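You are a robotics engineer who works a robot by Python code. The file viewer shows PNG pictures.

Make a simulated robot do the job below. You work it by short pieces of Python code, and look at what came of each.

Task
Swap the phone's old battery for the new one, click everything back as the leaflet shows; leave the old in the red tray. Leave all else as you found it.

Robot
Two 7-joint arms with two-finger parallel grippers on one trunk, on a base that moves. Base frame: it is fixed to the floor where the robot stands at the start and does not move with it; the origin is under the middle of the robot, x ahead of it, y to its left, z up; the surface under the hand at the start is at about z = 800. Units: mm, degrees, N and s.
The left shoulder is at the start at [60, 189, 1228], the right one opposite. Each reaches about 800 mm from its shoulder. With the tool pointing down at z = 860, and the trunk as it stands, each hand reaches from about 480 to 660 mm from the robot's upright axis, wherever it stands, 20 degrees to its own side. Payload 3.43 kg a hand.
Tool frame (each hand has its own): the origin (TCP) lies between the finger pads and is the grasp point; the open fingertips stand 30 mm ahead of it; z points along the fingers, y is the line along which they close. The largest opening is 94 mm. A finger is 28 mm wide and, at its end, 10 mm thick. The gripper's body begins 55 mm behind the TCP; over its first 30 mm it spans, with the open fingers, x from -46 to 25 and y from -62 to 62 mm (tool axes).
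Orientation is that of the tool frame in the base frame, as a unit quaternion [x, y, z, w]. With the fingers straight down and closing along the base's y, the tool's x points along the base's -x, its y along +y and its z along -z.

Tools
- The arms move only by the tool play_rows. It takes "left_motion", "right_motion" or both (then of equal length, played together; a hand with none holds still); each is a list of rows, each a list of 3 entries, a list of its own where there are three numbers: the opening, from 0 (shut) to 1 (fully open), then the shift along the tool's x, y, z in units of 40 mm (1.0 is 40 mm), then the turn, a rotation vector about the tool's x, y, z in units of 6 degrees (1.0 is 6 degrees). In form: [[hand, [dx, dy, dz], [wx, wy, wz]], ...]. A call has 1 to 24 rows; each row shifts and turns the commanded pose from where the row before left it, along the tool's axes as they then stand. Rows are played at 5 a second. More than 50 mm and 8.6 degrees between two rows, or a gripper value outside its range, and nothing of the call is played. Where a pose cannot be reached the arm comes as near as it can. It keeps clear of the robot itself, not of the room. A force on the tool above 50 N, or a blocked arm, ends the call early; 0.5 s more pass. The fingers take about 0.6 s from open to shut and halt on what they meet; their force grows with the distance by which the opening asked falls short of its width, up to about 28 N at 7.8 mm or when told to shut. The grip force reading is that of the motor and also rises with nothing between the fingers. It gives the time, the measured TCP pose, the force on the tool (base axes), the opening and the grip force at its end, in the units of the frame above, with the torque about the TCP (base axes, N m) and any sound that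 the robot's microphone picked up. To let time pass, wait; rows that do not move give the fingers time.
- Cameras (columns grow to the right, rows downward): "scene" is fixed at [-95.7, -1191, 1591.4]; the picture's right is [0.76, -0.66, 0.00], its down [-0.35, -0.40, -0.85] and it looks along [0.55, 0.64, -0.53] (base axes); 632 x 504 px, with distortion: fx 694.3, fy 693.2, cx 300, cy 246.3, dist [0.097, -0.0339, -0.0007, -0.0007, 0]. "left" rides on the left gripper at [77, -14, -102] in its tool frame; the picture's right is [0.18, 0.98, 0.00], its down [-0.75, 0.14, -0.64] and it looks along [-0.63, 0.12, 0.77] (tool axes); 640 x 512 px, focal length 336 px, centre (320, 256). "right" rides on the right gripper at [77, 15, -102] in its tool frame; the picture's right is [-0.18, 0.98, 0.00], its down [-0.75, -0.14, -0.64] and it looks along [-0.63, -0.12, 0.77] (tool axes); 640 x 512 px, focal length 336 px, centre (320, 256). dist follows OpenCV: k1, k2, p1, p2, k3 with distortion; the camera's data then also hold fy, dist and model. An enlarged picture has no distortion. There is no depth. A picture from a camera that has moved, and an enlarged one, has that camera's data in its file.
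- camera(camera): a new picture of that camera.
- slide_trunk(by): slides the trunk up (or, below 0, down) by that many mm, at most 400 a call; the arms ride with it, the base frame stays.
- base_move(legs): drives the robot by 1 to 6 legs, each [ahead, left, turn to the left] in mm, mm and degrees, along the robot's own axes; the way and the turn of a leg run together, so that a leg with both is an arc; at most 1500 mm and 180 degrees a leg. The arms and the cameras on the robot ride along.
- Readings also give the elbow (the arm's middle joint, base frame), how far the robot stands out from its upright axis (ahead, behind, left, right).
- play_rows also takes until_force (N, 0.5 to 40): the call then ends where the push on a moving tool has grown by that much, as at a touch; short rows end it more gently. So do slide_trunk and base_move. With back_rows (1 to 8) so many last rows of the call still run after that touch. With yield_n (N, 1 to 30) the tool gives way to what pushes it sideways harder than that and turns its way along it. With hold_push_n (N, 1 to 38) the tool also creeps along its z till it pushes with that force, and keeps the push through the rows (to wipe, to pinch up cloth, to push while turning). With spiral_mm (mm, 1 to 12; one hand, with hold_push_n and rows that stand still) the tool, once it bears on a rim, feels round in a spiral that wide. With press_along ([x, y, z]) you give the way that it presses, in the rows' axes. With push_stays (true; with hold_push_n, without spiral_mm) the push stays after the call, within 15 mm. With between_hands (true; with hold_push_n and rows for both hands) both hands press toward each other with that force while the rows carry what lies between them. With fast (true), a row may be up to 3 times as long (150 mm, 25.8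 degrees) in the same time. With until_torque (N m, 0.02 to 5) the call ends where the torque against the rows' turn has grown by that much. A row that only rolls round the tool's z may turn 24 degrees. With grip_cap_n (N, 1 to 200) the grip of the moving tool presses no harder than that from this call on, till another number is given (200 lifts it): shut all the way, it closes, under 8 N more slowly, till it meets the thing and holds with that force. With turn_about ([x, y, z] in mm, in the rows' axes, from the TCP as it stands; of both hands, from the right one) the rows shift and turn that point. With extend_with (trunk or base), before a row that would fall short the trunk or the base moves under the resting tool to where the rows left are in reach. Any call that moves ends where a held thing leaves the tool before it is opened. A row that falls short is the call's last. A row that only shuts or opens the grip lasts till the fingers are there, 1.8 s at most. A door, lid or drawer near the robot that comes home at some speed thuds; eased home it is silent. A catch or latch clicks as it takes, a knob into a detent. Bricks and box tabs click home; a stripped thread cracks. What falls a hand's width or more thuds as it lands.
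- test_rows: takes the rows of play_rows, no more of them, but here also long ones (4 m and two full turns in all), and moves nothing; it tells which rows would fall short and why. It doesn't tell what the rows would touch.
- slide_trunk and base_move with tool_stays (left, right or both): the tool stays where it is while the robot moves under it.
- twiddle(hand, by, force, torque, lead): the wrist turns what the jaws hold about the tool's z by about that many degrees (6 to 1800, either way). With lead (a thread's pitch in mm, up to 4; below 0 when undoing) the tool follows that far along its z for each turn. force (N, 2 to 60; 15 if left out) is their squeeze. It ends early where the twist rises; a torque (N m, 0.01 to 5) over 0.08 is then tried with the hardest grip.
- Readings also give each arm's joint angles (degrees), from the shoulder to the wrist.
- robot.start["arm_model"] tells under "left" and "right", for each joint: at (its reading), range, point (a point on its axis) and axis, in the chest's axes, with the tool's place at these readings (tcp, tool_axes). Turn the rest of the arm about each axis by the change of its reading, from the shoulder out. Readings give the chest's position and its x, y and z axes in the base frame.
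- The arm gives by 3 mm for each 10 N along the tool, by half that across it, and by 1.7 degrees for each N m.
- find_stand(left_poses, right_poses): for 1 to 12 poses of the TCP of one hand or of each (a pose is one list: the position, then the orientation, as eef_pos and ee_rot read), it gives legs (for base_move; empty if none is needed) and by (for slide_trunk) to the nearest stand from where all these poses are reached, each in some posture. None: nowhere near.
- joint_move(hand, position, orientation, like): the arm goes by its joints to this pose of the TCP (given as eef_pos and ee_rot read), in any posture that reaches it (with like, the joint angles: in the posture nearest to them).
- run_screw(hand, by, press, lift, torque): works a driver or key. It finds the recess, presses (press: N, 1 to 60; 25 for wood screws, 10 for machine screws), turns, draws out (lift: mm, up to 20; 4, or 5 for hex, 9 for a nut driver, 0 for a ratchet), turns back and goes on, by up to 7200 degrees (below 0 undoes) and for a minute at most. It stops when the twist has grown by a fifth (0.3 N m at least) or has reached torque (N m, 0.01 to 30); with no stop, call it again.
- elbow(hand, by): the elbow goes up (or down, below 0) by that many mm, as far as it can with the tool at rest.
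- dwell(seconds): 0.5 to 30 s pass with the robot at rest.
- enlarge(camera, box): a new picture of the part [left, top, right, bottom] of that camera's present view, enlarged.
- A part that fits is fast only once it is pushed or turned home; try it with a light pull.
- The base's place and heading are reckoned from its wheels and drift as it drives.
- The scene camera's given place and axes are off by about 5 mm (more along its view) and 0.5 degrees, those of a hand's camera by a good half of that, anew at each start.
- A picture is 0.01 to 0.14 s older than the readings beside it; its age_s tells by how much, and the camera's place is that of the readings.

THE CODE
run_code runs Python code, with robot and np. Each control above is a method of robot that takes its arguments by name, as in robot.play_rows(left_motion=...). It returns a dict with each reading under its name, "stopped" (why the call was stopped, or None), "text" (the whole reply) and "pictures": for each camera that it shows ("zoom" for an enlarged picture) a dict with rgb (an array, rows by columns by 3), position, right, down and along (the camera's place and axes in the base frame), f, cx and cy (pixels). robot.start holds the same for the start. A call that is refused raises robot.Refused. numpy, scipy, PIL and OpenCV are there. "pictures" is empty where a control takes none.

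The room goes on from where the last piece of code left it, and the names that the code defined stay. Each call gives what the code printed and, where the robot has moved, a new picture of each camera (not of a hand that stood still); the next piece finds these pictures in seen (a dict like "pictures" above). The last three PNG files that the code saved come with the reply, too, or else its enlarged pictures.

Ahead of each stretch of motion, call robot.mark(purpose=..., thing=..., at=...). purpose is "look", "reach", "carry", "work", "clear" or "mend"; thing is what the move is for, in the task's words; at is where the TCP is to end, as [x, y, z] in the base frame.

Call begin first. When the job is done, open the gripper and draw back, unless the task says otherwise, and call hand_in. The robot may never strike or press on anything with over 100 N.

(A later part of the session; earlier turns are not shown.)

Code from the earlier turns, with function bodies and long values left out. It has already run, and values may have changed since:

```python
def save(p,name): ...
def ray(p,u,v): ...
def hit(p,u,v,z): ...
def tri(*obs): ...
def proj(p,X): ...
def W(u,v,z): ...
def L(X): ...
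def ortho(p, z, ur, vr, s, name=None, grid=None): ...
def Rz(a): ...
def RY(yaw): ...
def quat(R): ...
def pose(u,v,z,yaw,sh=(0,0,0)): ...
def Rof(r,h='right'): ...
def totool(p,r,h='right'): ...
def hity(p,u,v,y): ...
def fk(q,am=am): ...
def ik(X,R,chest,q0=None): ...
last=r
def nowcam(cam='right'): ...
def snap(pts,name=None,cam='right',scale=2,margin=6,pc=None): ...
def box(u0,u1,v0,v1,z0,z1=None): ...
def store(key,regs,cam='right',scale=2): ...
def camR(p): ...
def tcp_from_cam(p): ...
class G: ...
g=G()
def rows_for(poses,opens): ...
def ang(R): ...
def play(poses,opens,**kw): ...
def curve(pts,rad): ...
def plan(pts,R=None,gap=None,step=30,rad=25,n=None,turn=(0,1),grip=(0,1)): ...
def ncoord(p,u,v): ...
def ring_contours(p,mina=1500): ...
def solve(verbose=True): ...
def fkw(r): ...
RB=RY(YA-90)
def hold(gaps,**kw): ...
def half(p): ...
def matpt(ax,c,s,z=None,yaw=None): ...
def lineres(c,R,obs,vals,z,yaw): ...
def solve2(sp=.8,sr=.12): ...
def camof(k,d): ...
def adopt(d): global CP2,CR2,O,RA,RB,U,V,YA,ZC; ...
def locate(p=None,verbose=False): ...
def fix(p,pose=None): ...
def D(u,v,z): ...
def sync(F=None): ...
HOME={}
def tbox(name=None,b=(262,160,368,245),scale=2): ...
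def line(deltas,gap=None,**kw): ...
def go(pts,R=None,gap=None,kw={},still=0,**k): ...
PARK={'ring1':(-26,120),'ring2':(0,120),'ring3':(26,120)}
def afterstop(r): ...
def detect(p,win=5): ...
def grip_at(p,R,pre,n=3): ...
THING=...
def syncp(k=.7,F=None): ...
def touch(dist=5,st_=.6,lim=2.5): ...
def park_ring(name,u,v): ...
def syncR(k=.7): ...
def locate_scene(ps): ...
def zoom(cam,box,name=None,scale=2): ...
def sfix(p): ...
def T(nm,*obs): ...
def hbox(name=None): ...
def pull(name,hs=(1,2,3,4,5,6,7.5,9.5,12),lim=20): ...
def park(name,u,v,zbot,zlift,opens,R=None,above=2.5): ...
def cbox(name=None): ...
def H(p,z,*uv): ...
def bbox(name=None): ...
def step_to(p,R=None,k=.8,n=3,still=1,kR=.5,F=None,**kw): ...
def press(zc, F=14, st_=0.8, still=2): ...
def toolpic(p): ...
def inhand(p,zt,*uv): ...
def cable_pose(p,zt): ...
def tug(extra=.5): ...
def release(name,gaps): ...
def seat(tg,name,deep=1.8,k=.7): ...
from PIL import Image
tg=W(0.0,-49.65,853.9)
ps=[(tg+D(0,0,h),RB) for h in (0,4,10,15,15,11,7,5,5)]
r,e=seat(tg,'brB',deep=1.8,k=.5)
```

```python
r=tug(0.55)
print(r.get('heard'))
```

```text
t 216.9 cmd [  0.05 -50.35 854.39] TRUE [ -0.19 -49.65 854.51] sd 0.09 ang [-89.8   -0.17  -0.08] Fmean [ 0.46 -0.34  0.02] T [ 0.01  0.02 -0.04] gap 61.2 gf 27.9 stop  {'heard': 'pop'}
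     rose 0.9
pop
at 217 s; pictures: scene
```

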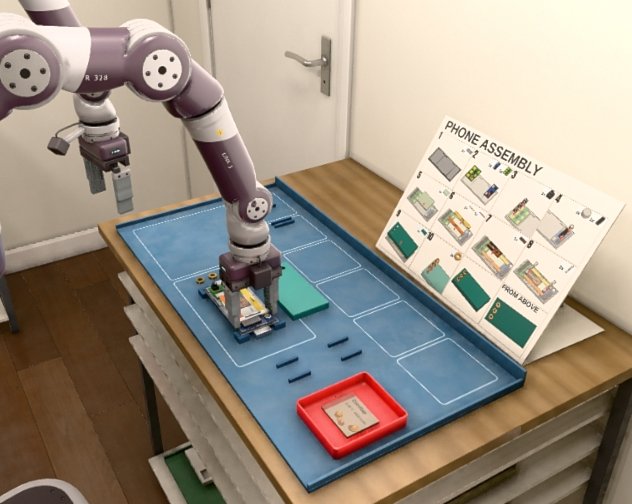

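```python
robot.mark(purpose='mend',thing=THING['brB'],at=(tg+D(0,0,5)).tolist())
tg=W(-0.05,-49.75,853.9)
syncp(.5,g.F)
ps=[(tg+D(0,0,h),RB) for h in (4,10,15,15,11,7,5,5)]
r=play(ps,[g.open]*len(ps))
step_to(tg+D(0,0,1.8),RB,k=.5,kR=.3)
e=L(g.cp)-L(tg)
if np.hypot(e[0],e[1])<0.7:
    r,e=seat(tg,'brB',deep=2.2,k=.5)
    print(r.get('heard'),e)
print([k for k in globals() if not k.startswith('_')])
```

```text
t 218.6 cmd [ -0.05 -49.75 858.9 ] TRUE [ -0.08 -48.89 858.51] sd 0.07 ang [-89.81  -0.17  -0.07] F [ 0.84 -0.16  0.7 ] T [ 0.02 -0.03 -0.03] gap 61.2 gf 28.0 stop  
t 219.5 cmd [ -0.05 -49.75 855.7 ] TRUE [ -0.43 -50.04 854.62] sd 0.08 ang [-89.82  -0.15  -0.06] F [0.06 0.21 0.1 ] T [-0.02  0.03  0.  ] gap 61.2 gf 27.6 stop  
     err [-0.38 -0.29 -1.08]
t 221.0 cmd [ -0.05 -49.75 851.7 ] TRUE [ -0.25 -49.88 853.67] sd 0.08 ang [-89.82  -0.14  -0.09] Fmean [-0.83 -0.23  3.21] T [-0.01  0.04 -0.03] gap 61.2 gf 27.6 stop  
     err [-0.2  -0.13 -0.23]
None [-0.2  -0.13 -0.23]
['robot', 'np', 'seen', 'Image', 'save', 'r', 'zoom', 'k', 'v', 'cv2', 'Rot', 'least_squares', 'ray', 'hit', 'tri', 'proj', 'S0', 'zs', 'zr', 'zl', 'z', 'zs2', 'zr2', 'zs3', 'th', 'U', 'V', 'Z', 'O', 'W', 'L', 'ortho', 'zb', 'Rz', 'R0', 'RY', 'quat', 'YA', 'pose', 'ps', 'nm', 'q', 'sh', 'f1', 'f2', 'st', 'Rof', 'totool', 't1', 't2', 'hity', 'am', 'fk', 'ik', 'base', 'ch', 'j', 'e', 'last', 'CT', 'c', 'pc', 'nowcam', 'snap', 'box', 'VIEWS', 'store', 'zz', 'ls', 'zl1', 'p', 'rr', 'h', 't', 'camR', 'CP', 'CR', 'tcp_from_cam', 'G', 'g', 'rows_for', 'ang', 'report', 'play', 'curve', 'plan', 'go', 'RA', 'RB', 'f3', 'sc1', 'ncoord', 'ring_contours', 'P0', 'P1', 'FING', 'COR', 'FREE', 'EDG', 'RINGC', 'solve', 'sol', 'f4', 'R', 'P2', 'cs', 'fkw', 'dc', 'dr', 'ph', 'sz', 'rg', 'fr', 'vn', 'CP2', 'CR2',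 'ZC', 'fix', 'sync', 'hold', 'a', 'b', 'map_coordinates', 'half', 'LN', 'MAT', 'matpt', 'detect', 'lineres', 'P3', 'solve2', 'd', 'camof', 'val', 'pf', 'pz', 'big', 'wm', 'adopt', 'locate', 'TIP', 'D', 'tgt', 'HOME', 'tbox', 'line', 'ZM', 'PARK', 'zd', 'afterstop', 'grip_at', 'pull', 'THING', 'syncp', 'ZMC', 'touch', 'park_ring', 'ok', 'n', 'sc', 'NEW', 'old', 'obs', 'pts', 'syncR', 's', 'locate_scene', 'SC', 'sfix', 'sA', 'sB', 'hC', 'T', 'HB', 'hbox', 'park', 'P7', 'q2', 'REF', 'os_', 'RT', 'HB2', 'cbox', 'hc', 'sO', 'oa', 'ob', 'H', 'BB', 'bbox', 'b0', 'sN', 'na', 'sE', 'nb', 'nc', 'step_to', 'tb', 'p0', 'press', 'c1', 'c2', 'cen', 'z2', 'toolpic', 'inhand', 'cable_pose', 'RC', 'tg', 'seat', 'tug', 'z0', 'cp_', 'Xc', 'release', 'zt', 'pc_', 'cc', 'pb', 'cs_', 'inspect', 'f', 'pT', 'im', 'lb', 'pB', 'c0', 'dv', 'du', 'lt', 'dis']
at 221 s; pictures: scene
```

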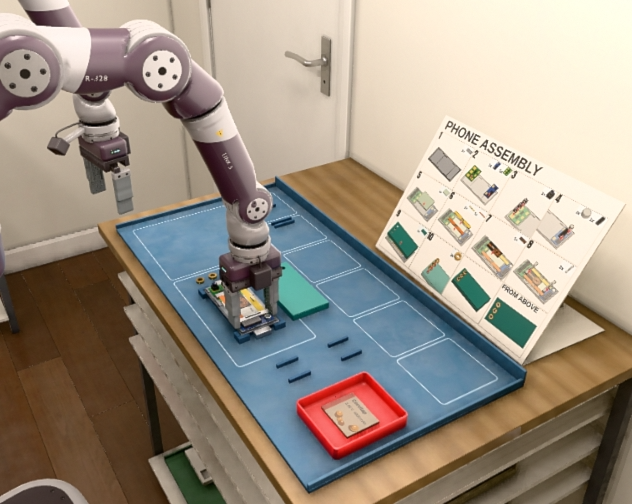

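```python
robot.mark(purpose='work',thing=THING['brB'],at=tg.tolist())
r=line([D(0,0,-0.8),D(0,0,-1.6),D(0,0,-1.6),D(0,0,-1.6)])
print(r.get('heard'))
```

```text
t 221.9 cmd [ -0.05 -49.75 850.1 ] TRUE [ -0.05 -49.88 853.52] sd 0.08 ang [-89.81  -0.07  -0.13] Fmean [-2.98 -0.11  8.88] T [-0.03  0.08  0.02] gap 61.2 gf 27.6 stop  
None
at 222 s; pictures: scene
```

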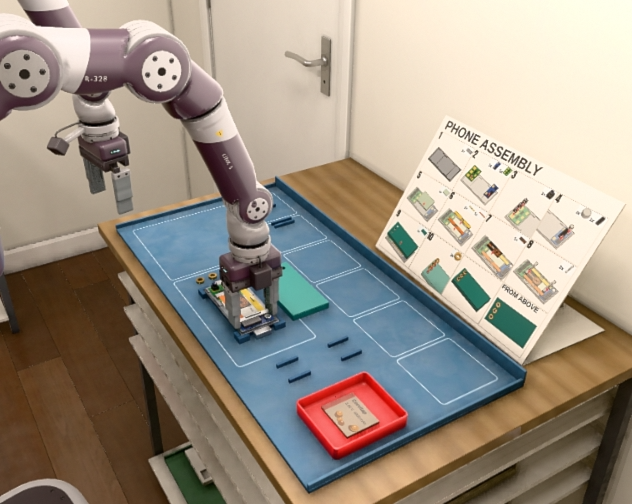

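```python
robot.mark(purpose='mend',thing=THING['brB'],at=(tg+D(0,0,1.8)).tolist())
d=D(-0.3,0,1.0)
r=play([(g.p+d,g.R)]*6,[g.open,64.5/94,64.5/94,64.5/94,64.5/94,64.5/94])
_=hbox('brB_open.png')
```

```text
t 223.2 cmd [ -0.35 -49.75 851.1 ] TRUE [  0.03 -49.81 851.13] sd 0.09 ang [-89.84   0.07  -0.07] Fmean [-0.76 -0.25  0.23] T [-0.   -0.04  0.  ] gap 69.5 gf 17.2 stop
at 223 s; pictures: scene, right, brB_open.png
```

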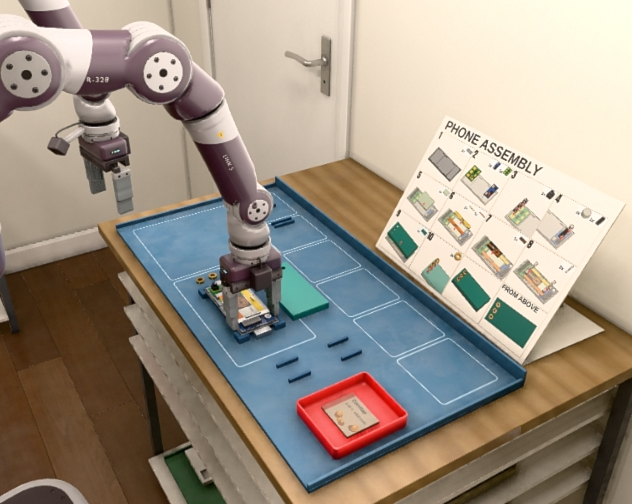

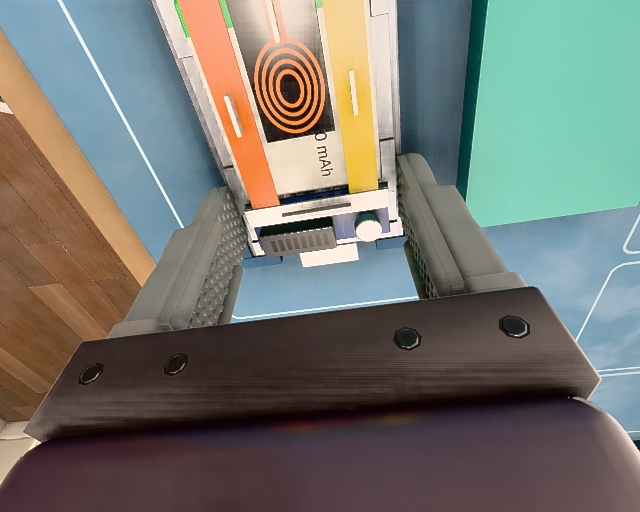

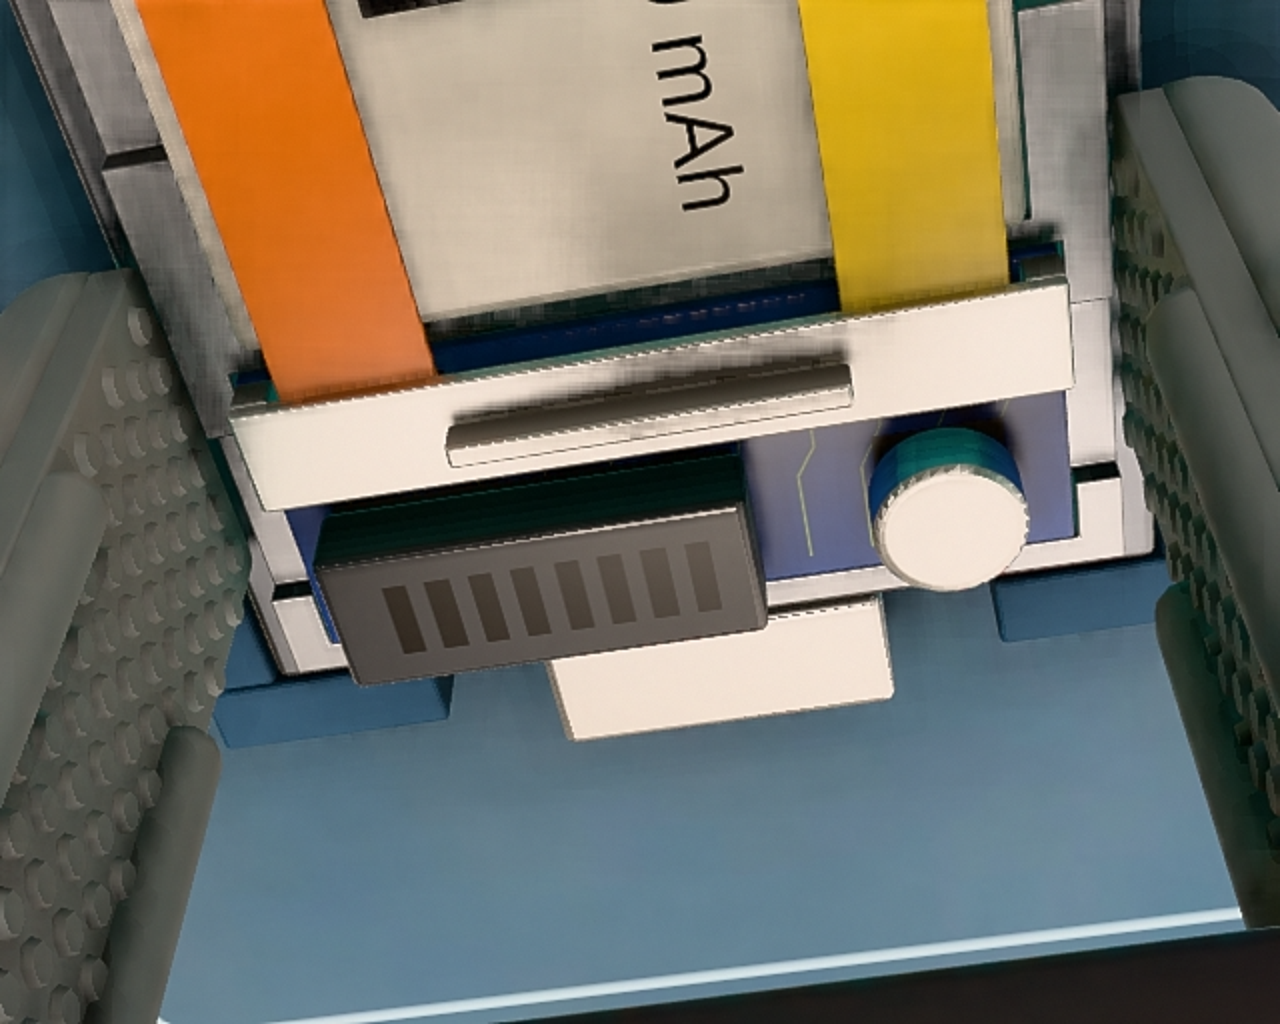

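```python
tg=W(0.0,-50.3,855.6)
robot.mark(purpose='mend',thing=THING['brB'],at=tg.tolist())
hold([75,75])
print(g.F)
```

```text
t 224.0 cmd [ -0.35 -49.75 851.1 ] TRUE [  0.28 -49.69 851.06] sd 0.1 ang [-89.83   0.14  -0.06] Fmean [-0.41 -0.    0.27] T [0.01 0.02 0.02] gap 74.4 gf 0.0 stop  
[-0.41 -0.    0.27]
at 224 s; pictures: scene, right
```

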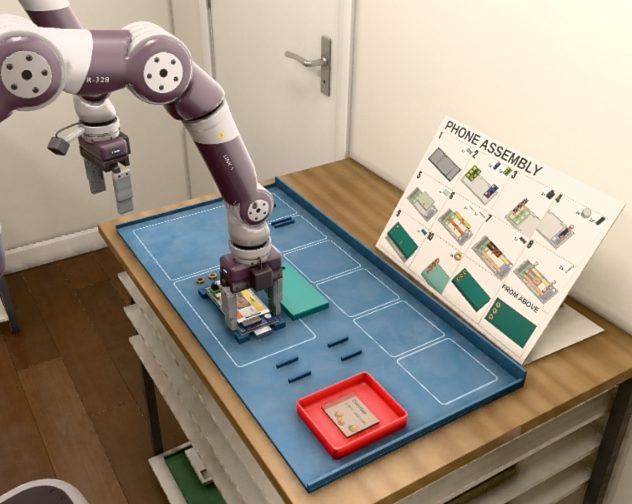

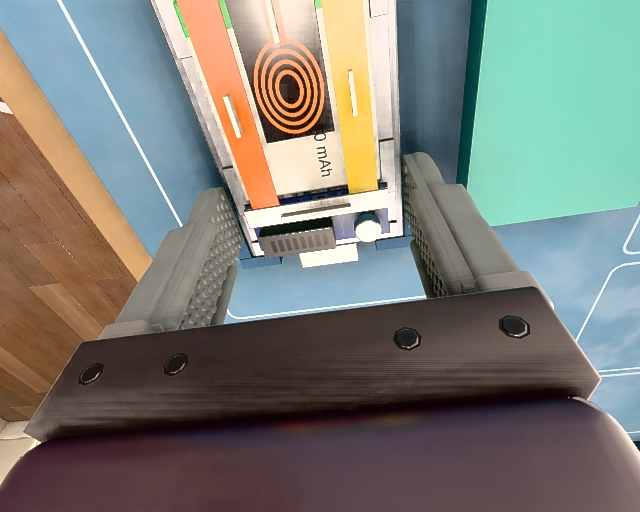

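```python
syncp(.5)
p1=tg+D(-0.1,0,0.5)
r=play([(g.p+(p1-g.p)*f,RB) for f in (.4,.8,1,1)],[75/94]*4)
e=L(g.cp)-L(tg); print(e)
if abs(e[2])<0.8 and abs(e[0])<0.8:
    grip_at(g.p.copy(),RB,63.5,n=2)
pB=hbox('brB_regrip.png')
```

```text
t 224.9 cmd [ -0.1 -50.3 856.1] TRUE [ -0.54 -49.23 855.91] sd 0.09 ang [-89.82   0.12  -0.06] F [ 0.12 -0.08 -0.5 ] T [-0.02  0.02  0.02] gap 74.4 gf 0.0 stop  
[-0.54  1.07  0.31]
t 226.4 cmd [ -0.1 -50.3 856.1] TRUE [ -0.21 -49.44 855.73] sd 0.09 ang [-89.83   0.18  -0.05] Fmean [ 0.03 -0.01  0.12] T [0.02 0.02 0.03] gap 61.1 gf 27.7 stop
at 226 s; pictures: scene, right, brB_regrip.png
```

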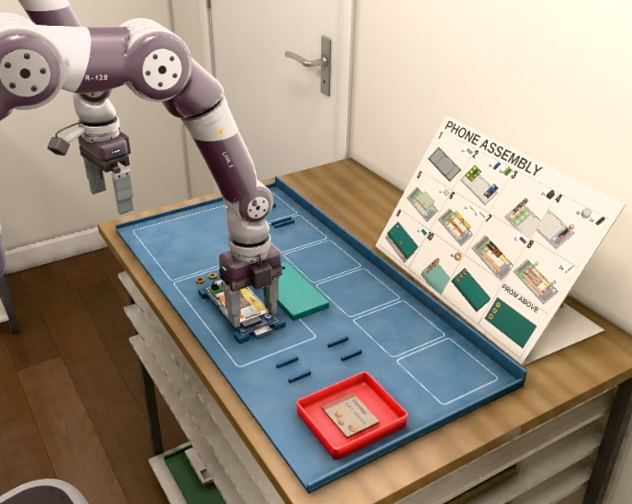

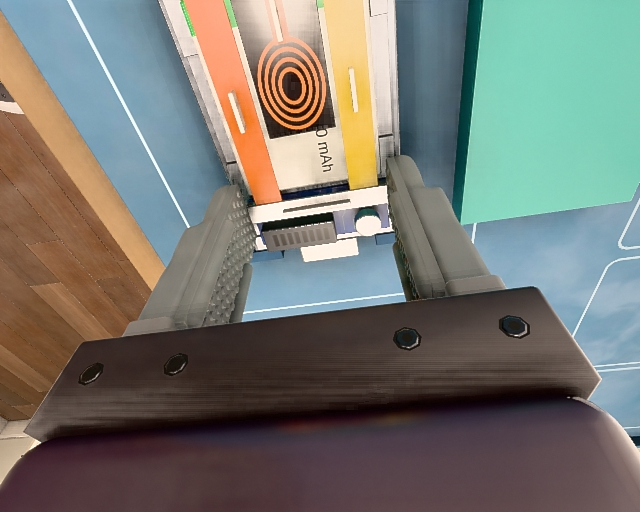

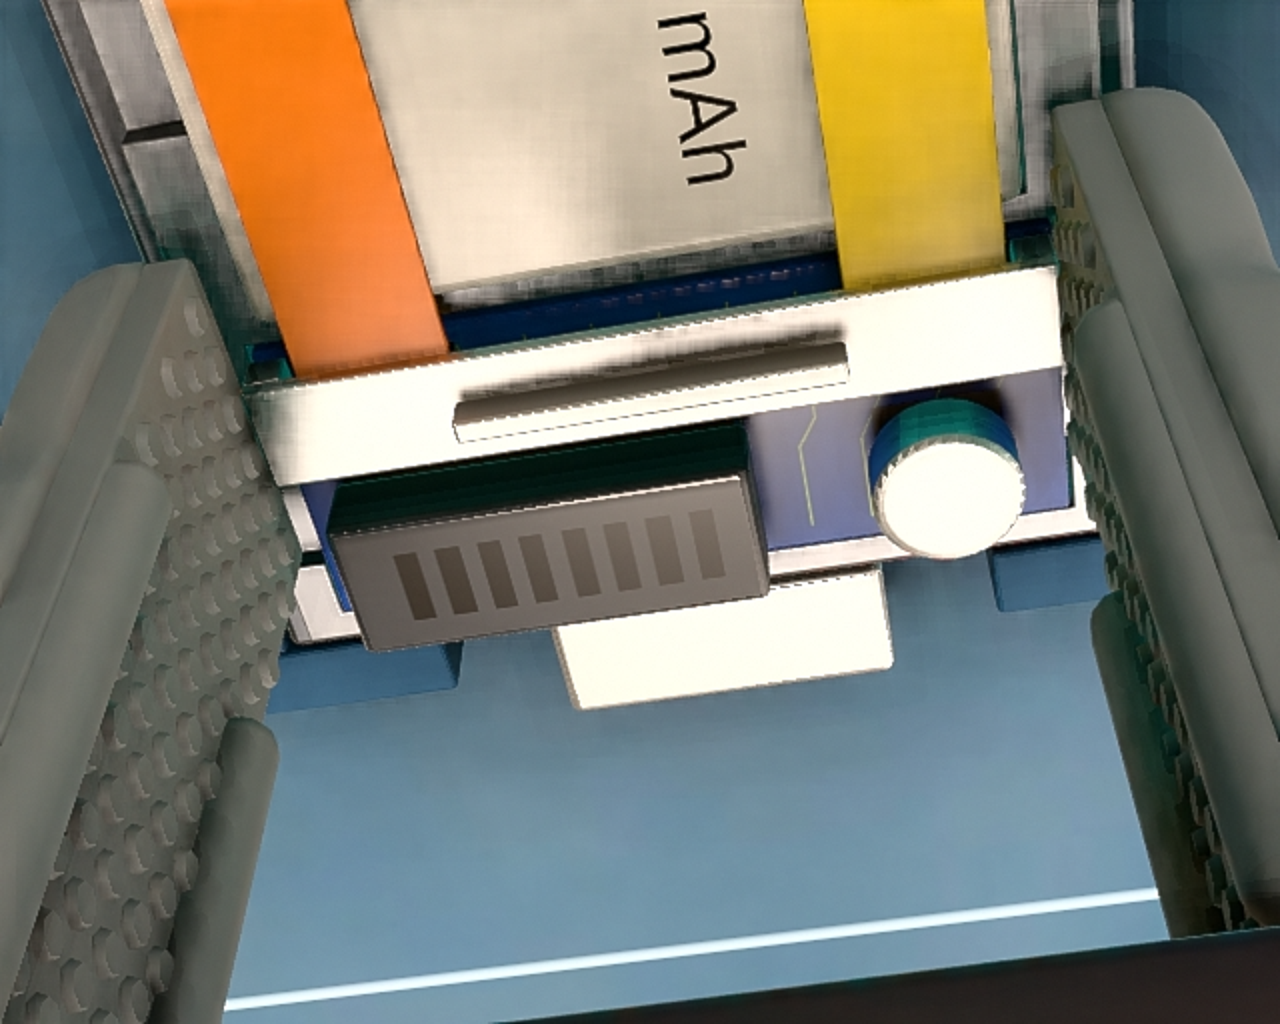

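```python
q=fix(pB)
print(np.round(H(q,827.65,(277,487),(1061,367)),2))
qh=HOME['brB']['hb']
print([k for k in qh if k!='rgb'])
try:
    print(np.round(H(qh,827.65,(270,466),(1060,344)),2))
except Exception as ex: print(ex)
# speaker corner as a common reference
print(np.round(H(q,829.3,(329,535),(743,476)),2), np.round(H(qh,829.3,(322,520),(736,458)),2))
```

```text
[[-30.87 -55.48]
 [ 30.39 -55.43]]
['position', 'right', 'down', 'along', 'f', 'cx', 'cy', 'age_s', 'half']
[[-32.95 -53.66]
 [ 29.36 -54.31]]
[[-27.62 -59.58]
 [  5.52 -59.82]] [[-29.89 -58.39]
 [  3.69 -58.77]]
at 226 s; pictures: none, as the robot has not moved
```

```python
robot.mark(purpose='work',thing=THING['brB'],at=g.cp.tolist())
r=line([D(.15,0,-1),D(.2,0,-2),D(.2,0,-2.8),D(.2,0,-2.8),D(.2,0,-2.8)])
print(r.get('heard'))
```

```text
t 227.5 cmd [  0.1 -50.3 853.3] TRUE [  0.13 -49.06 855.82] sd 0.08 ang [-89.86   0.23  -0.01] Fmean [-2.27  0.9   5.74] T [0.02 0.07 0.01] gap 61.1 gf 27.9 stop  {'heard': 'snap'}
snap
at 228 s; pictures: scene
```

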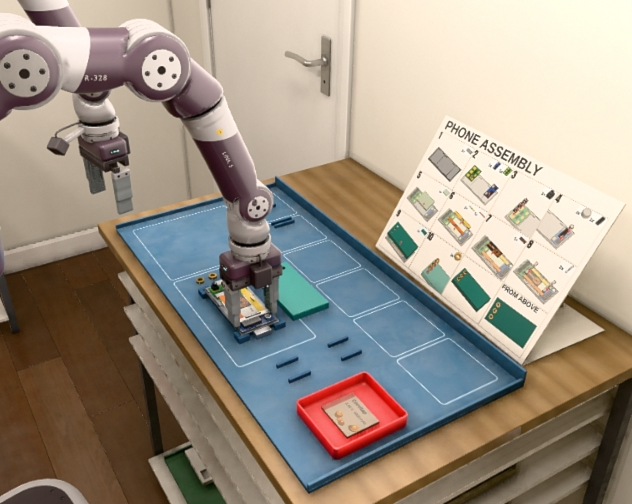

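```python
def softtug(goal=-1.3,first=.27):
    z0=g.cp[2]
    for i in range(4):
        F=g.F.copy()
        h=first*F[2] if (i==0 and F[2]>2) else min(.6,max(.2,(F[2]-goal)/3.3*.9))
        c=D(.1*F[0],.1*F[1],h)
        r=line([c*.6,c,c,c])
        if r.get('heard'): break
        if g.F[2]<goal+.5: break
    print('     rose',round(g.cp[2]-z0,2),r.get('heard'))
    return (not r.get('heard')) and g.F[2]<-.6
ok=softtug(); print(ok)
```

```text
t 228.4 cmd [ -0.13 -50.21 854.85] TRUE [  0.02 -49.09 855.82] sd 0.08 ang [-89.86   0.09   0.02] Fmean [0.13 2.15 2.46] T [ 0.04 -0.02  0.  ] gap 61.1 gf 27.7 stop  
t 229.4 cmd [ -0.11 -50.   855.45] TRUE [ -0.01 -49.12 855.83] sd 0.08 ang [-89.85   0.06   0.05] Fmean [1.24 2.71 0.14] T [ 0.12 -0.14  0.  ] gap 61.1 gf 27.9 stop  
t 230.3 cmd [  0.01 -49.72 855.84] TRUE [ -0.05 -49.17 855.86] sd 0.08 ang [-89.87  -0.04   0.13] Fmean [ 1.72  4.99 -0.2 ] T [ 0.12 -0.05  0.01] gap 61.1 gf 28.4 stop  
t 231.2 cmd [  0.18 -49.23 856.14] TRUE [ -0.01 -49.12 855.85] sd 0.08 ang [-89.86   0.05   0.06] Fmean [ 1.59  2.98 -0.11] T [ 0.09 -0.05  0.01] gap 61.1 gf 27.9 stop  
     rose 0.03 None
False
at 231 s; pictures: scene
```

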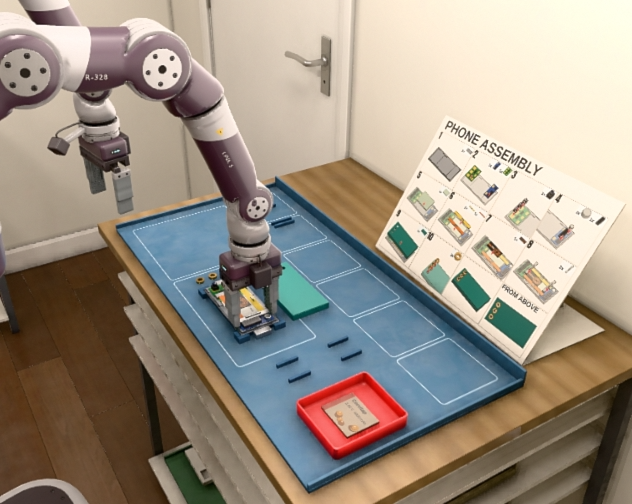

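```python
release('brB',[63,68])
print(last.get('heard'))
_=hbox('brB_done.png')
print(PARK['cover'][0])
pb=W(*PARK['cover'][0]) if np.linalg.norm(PARK['cover'][0][:2])<200 else PARK['cover'][0].copy()
lb=L(pb); print(lb)
if not last.get('heard'):
    robot.mark(purpose='reach',thing=THING['cover'],at=pb.tolist())
    p0=L(g.p)
    go([W(p0[0],p0[1],876),W(lb[0],lb[1],876),pb+D(0,0,15)],RB,gap=85,still=1)
    cv=zoom('right',[110,0,520,328],'cover_hover.png')
```

```text
t 232.0 cmd [  0.42 -48.78 856.11] TRUE [ -0.39 -49.86 856.6 ] sd 0.08 ang [-89.9    0.06   0.25] F [-0.06 -0.21  0.3 ] T [-0.    0.01 -0.03] gap 68.4 gf 0.0 stop  
None
[102.74  -0.53 842.12]
[102.74  -0.53 842.12]
t 233.8 cmd [102.74  -0.53 857.12] TRUE [104.5    0.96 858.19] sd 0.06 ang [-89.89  -0.    -0.05] F [ 1.43  0.56 -0.2 ] T [-0.01 -0.01 -0.02] gap 85.0 gf 0.0 stop
at 234 s; pictures: scene, right, brB_done.png, cover_hover.png
```

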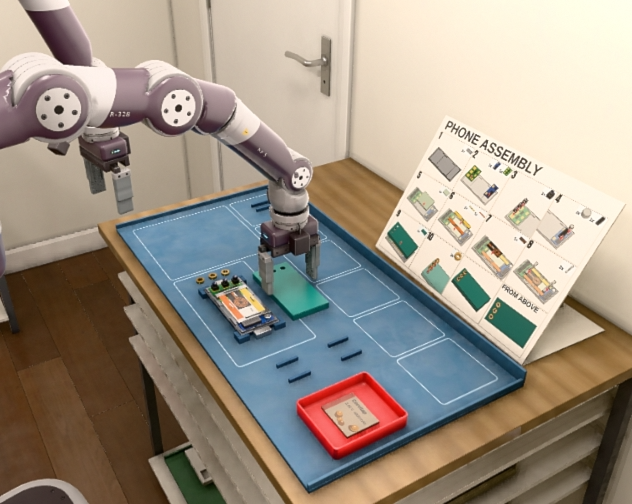

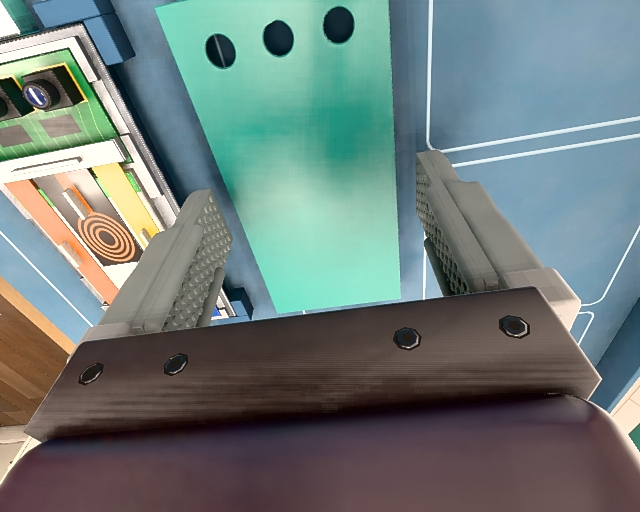

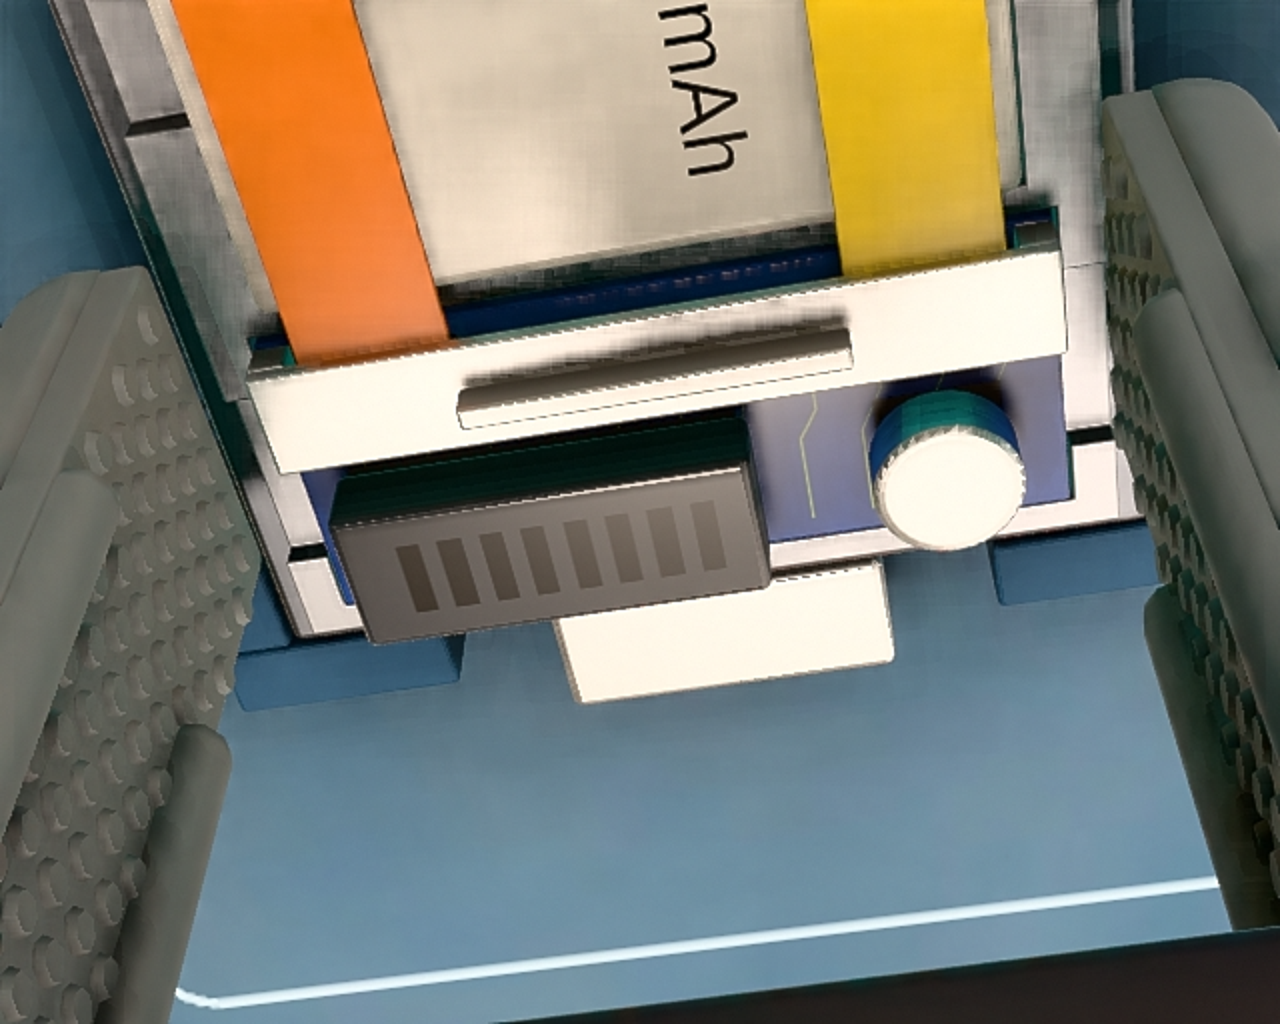

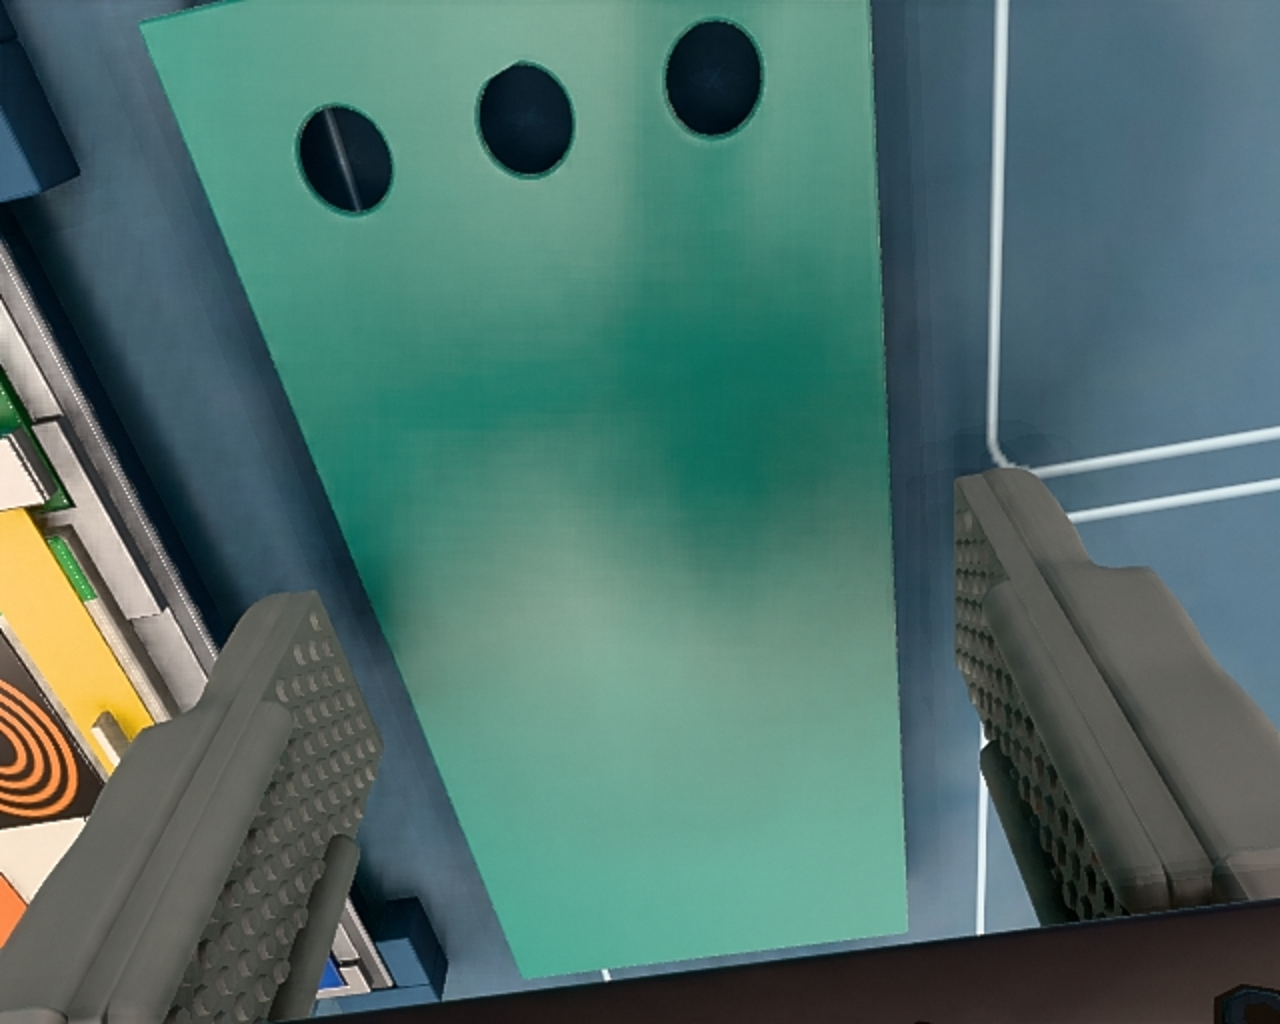

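```python
q=fix(cv)
zc=807+13.46
print(np.round(H(q,zc,(140,24),(524,979),(907,932),(345,159),(526,120),(713,78)),2))
print(np.round(H(fix(hbox()),827.65,(0,0)),1) if False else '')
a=zoom('scene',[195,265,295,345],'inside_scene.png')
b=zoom('right',[0,40,300,330],'inside_hand.png')
```

```text
[[ 65.19  77.  ]
 [ 65.21 -78.84]
 [140.6  -78.73]
 [ 81.89  61.47]
 [102.92  61.4 ]
 [123.78  61.49]]
at 234 s; pictures: inside_scene.png, inside_hand.png
```

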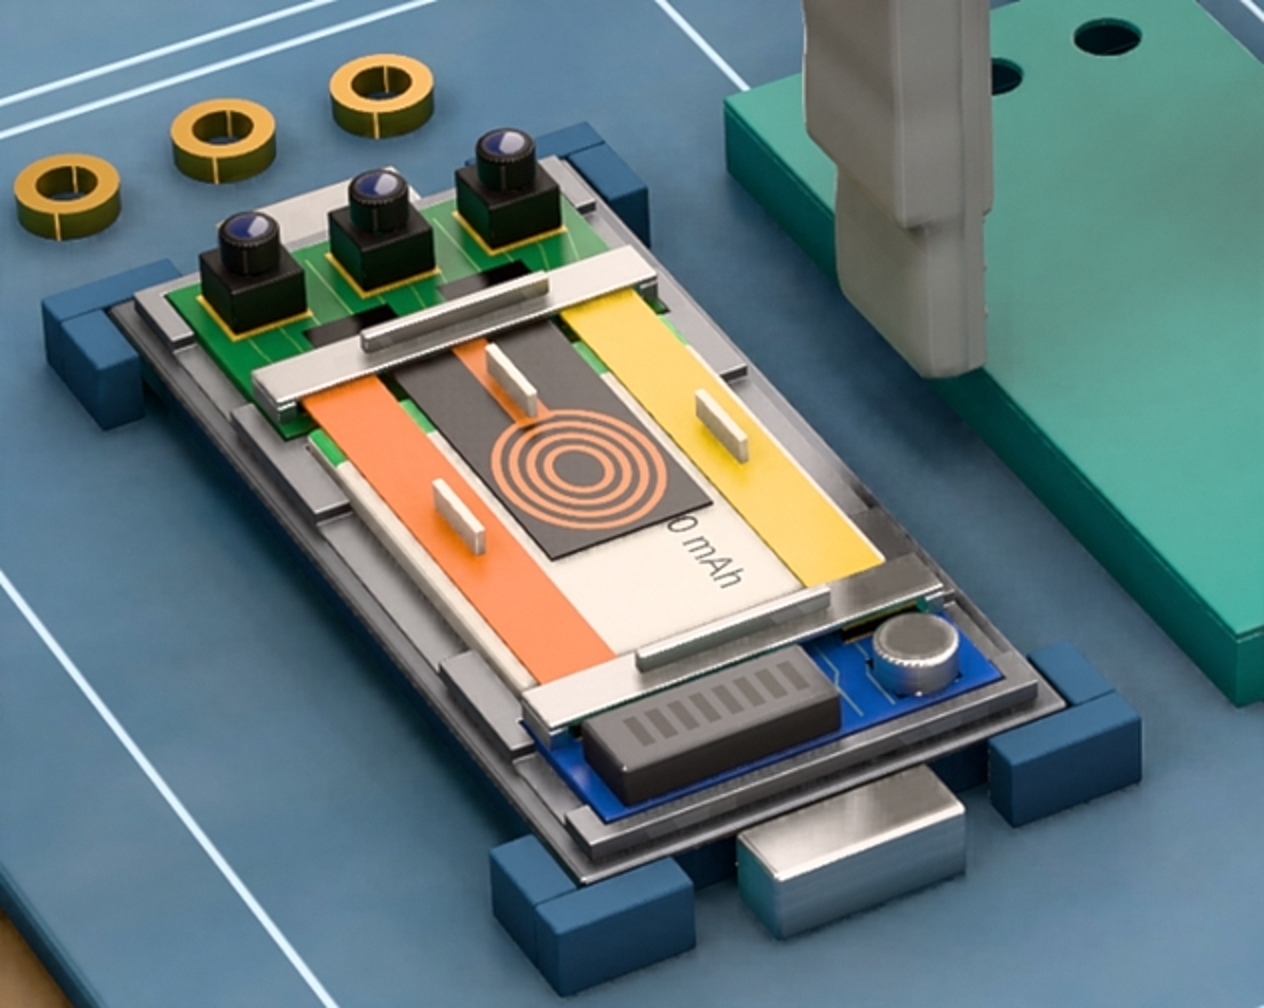

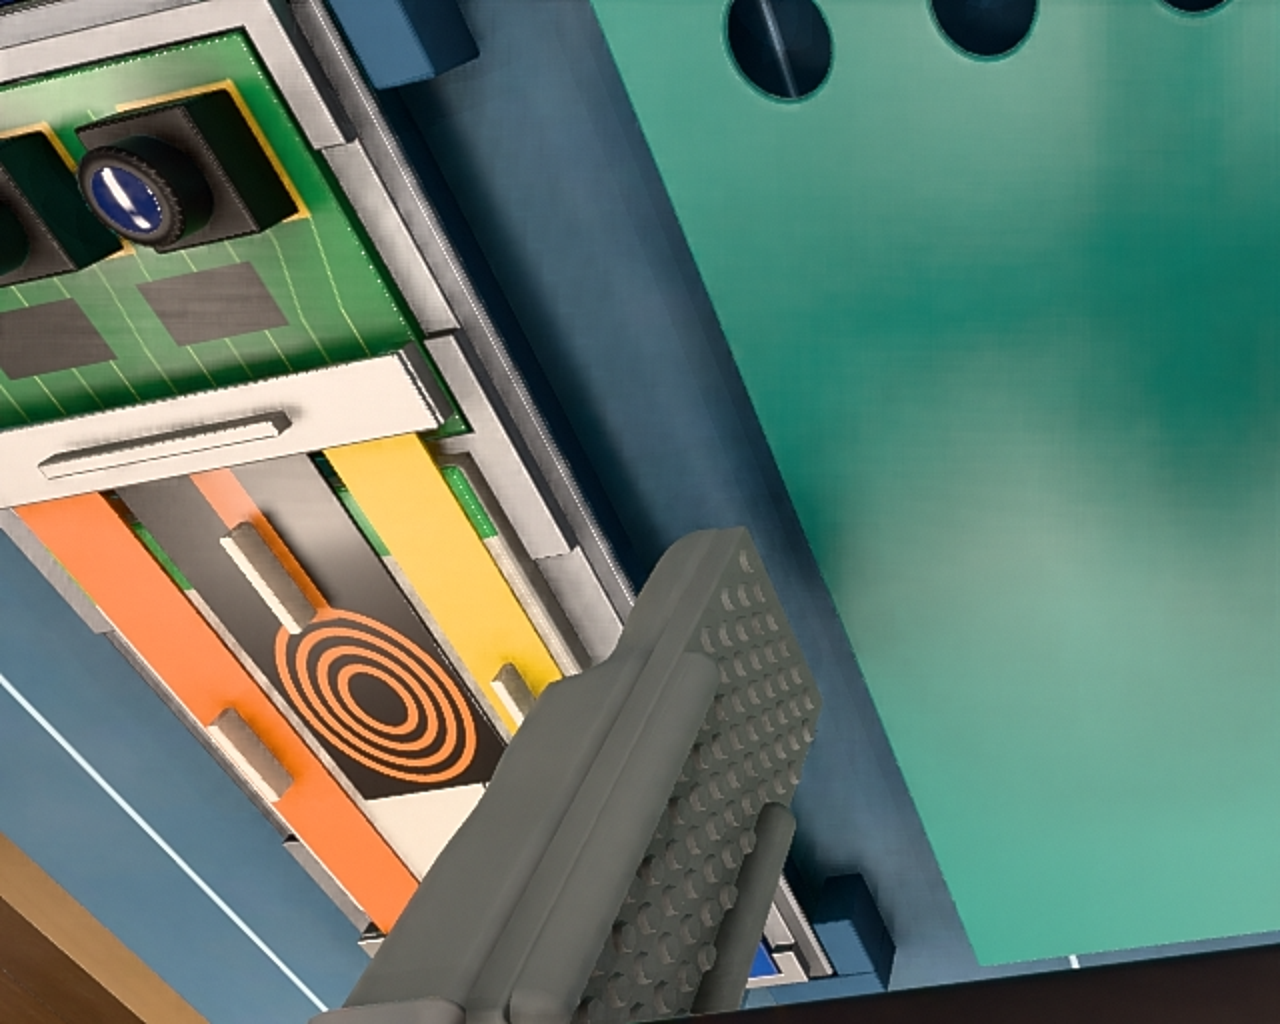

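```python
pb=W(102.88,-0.6,842.1)
robot.mark(purpose='reach',thing=THING['cover'],at=pb.tolist())
syncp(.55)
r=play([(g.p+(pb-g.p)*f,RB) for f in (.3,.6,.85,1,1)],[85/94,84/94,82/94,81/94,81/94])
e=L(g.cp)-L(pb); print(e)
syncp(.4)
grip_at(pb,RB,77,n=1)
pC=zoom('right',[110,0,520,328],'cover_inhand.png')
Image.fromarray(HOME['cover']['free']['rgb']).save('cover_ref.png')
```

```text
t 235.0 cmd [102.88  -0.6  842.1 ] TRUE [102.03  -0.97 840.89] sd 0.06 ang [-89.93   0.08   0.05] F [-0.3  -0.05  0.3 ] T [-0.02 -0.04  0.02] gap 81.2 gf 0.0 stop  
[-0.85 -0.37 -1.21]
t 236.4 cmd [102.88  -0.6  842.1 ] TRUE [102.33  -0.75 842.11] sd 0.06 ang [-90.     0.04   0.03] Fmean [-0.04  0.18  0.72] T [0.08 0.06 0.05] gap 75.2 gf 28.1 stop
at 236 s; pictures: scene, right, cover_inhand.png, cover_ref.png
```

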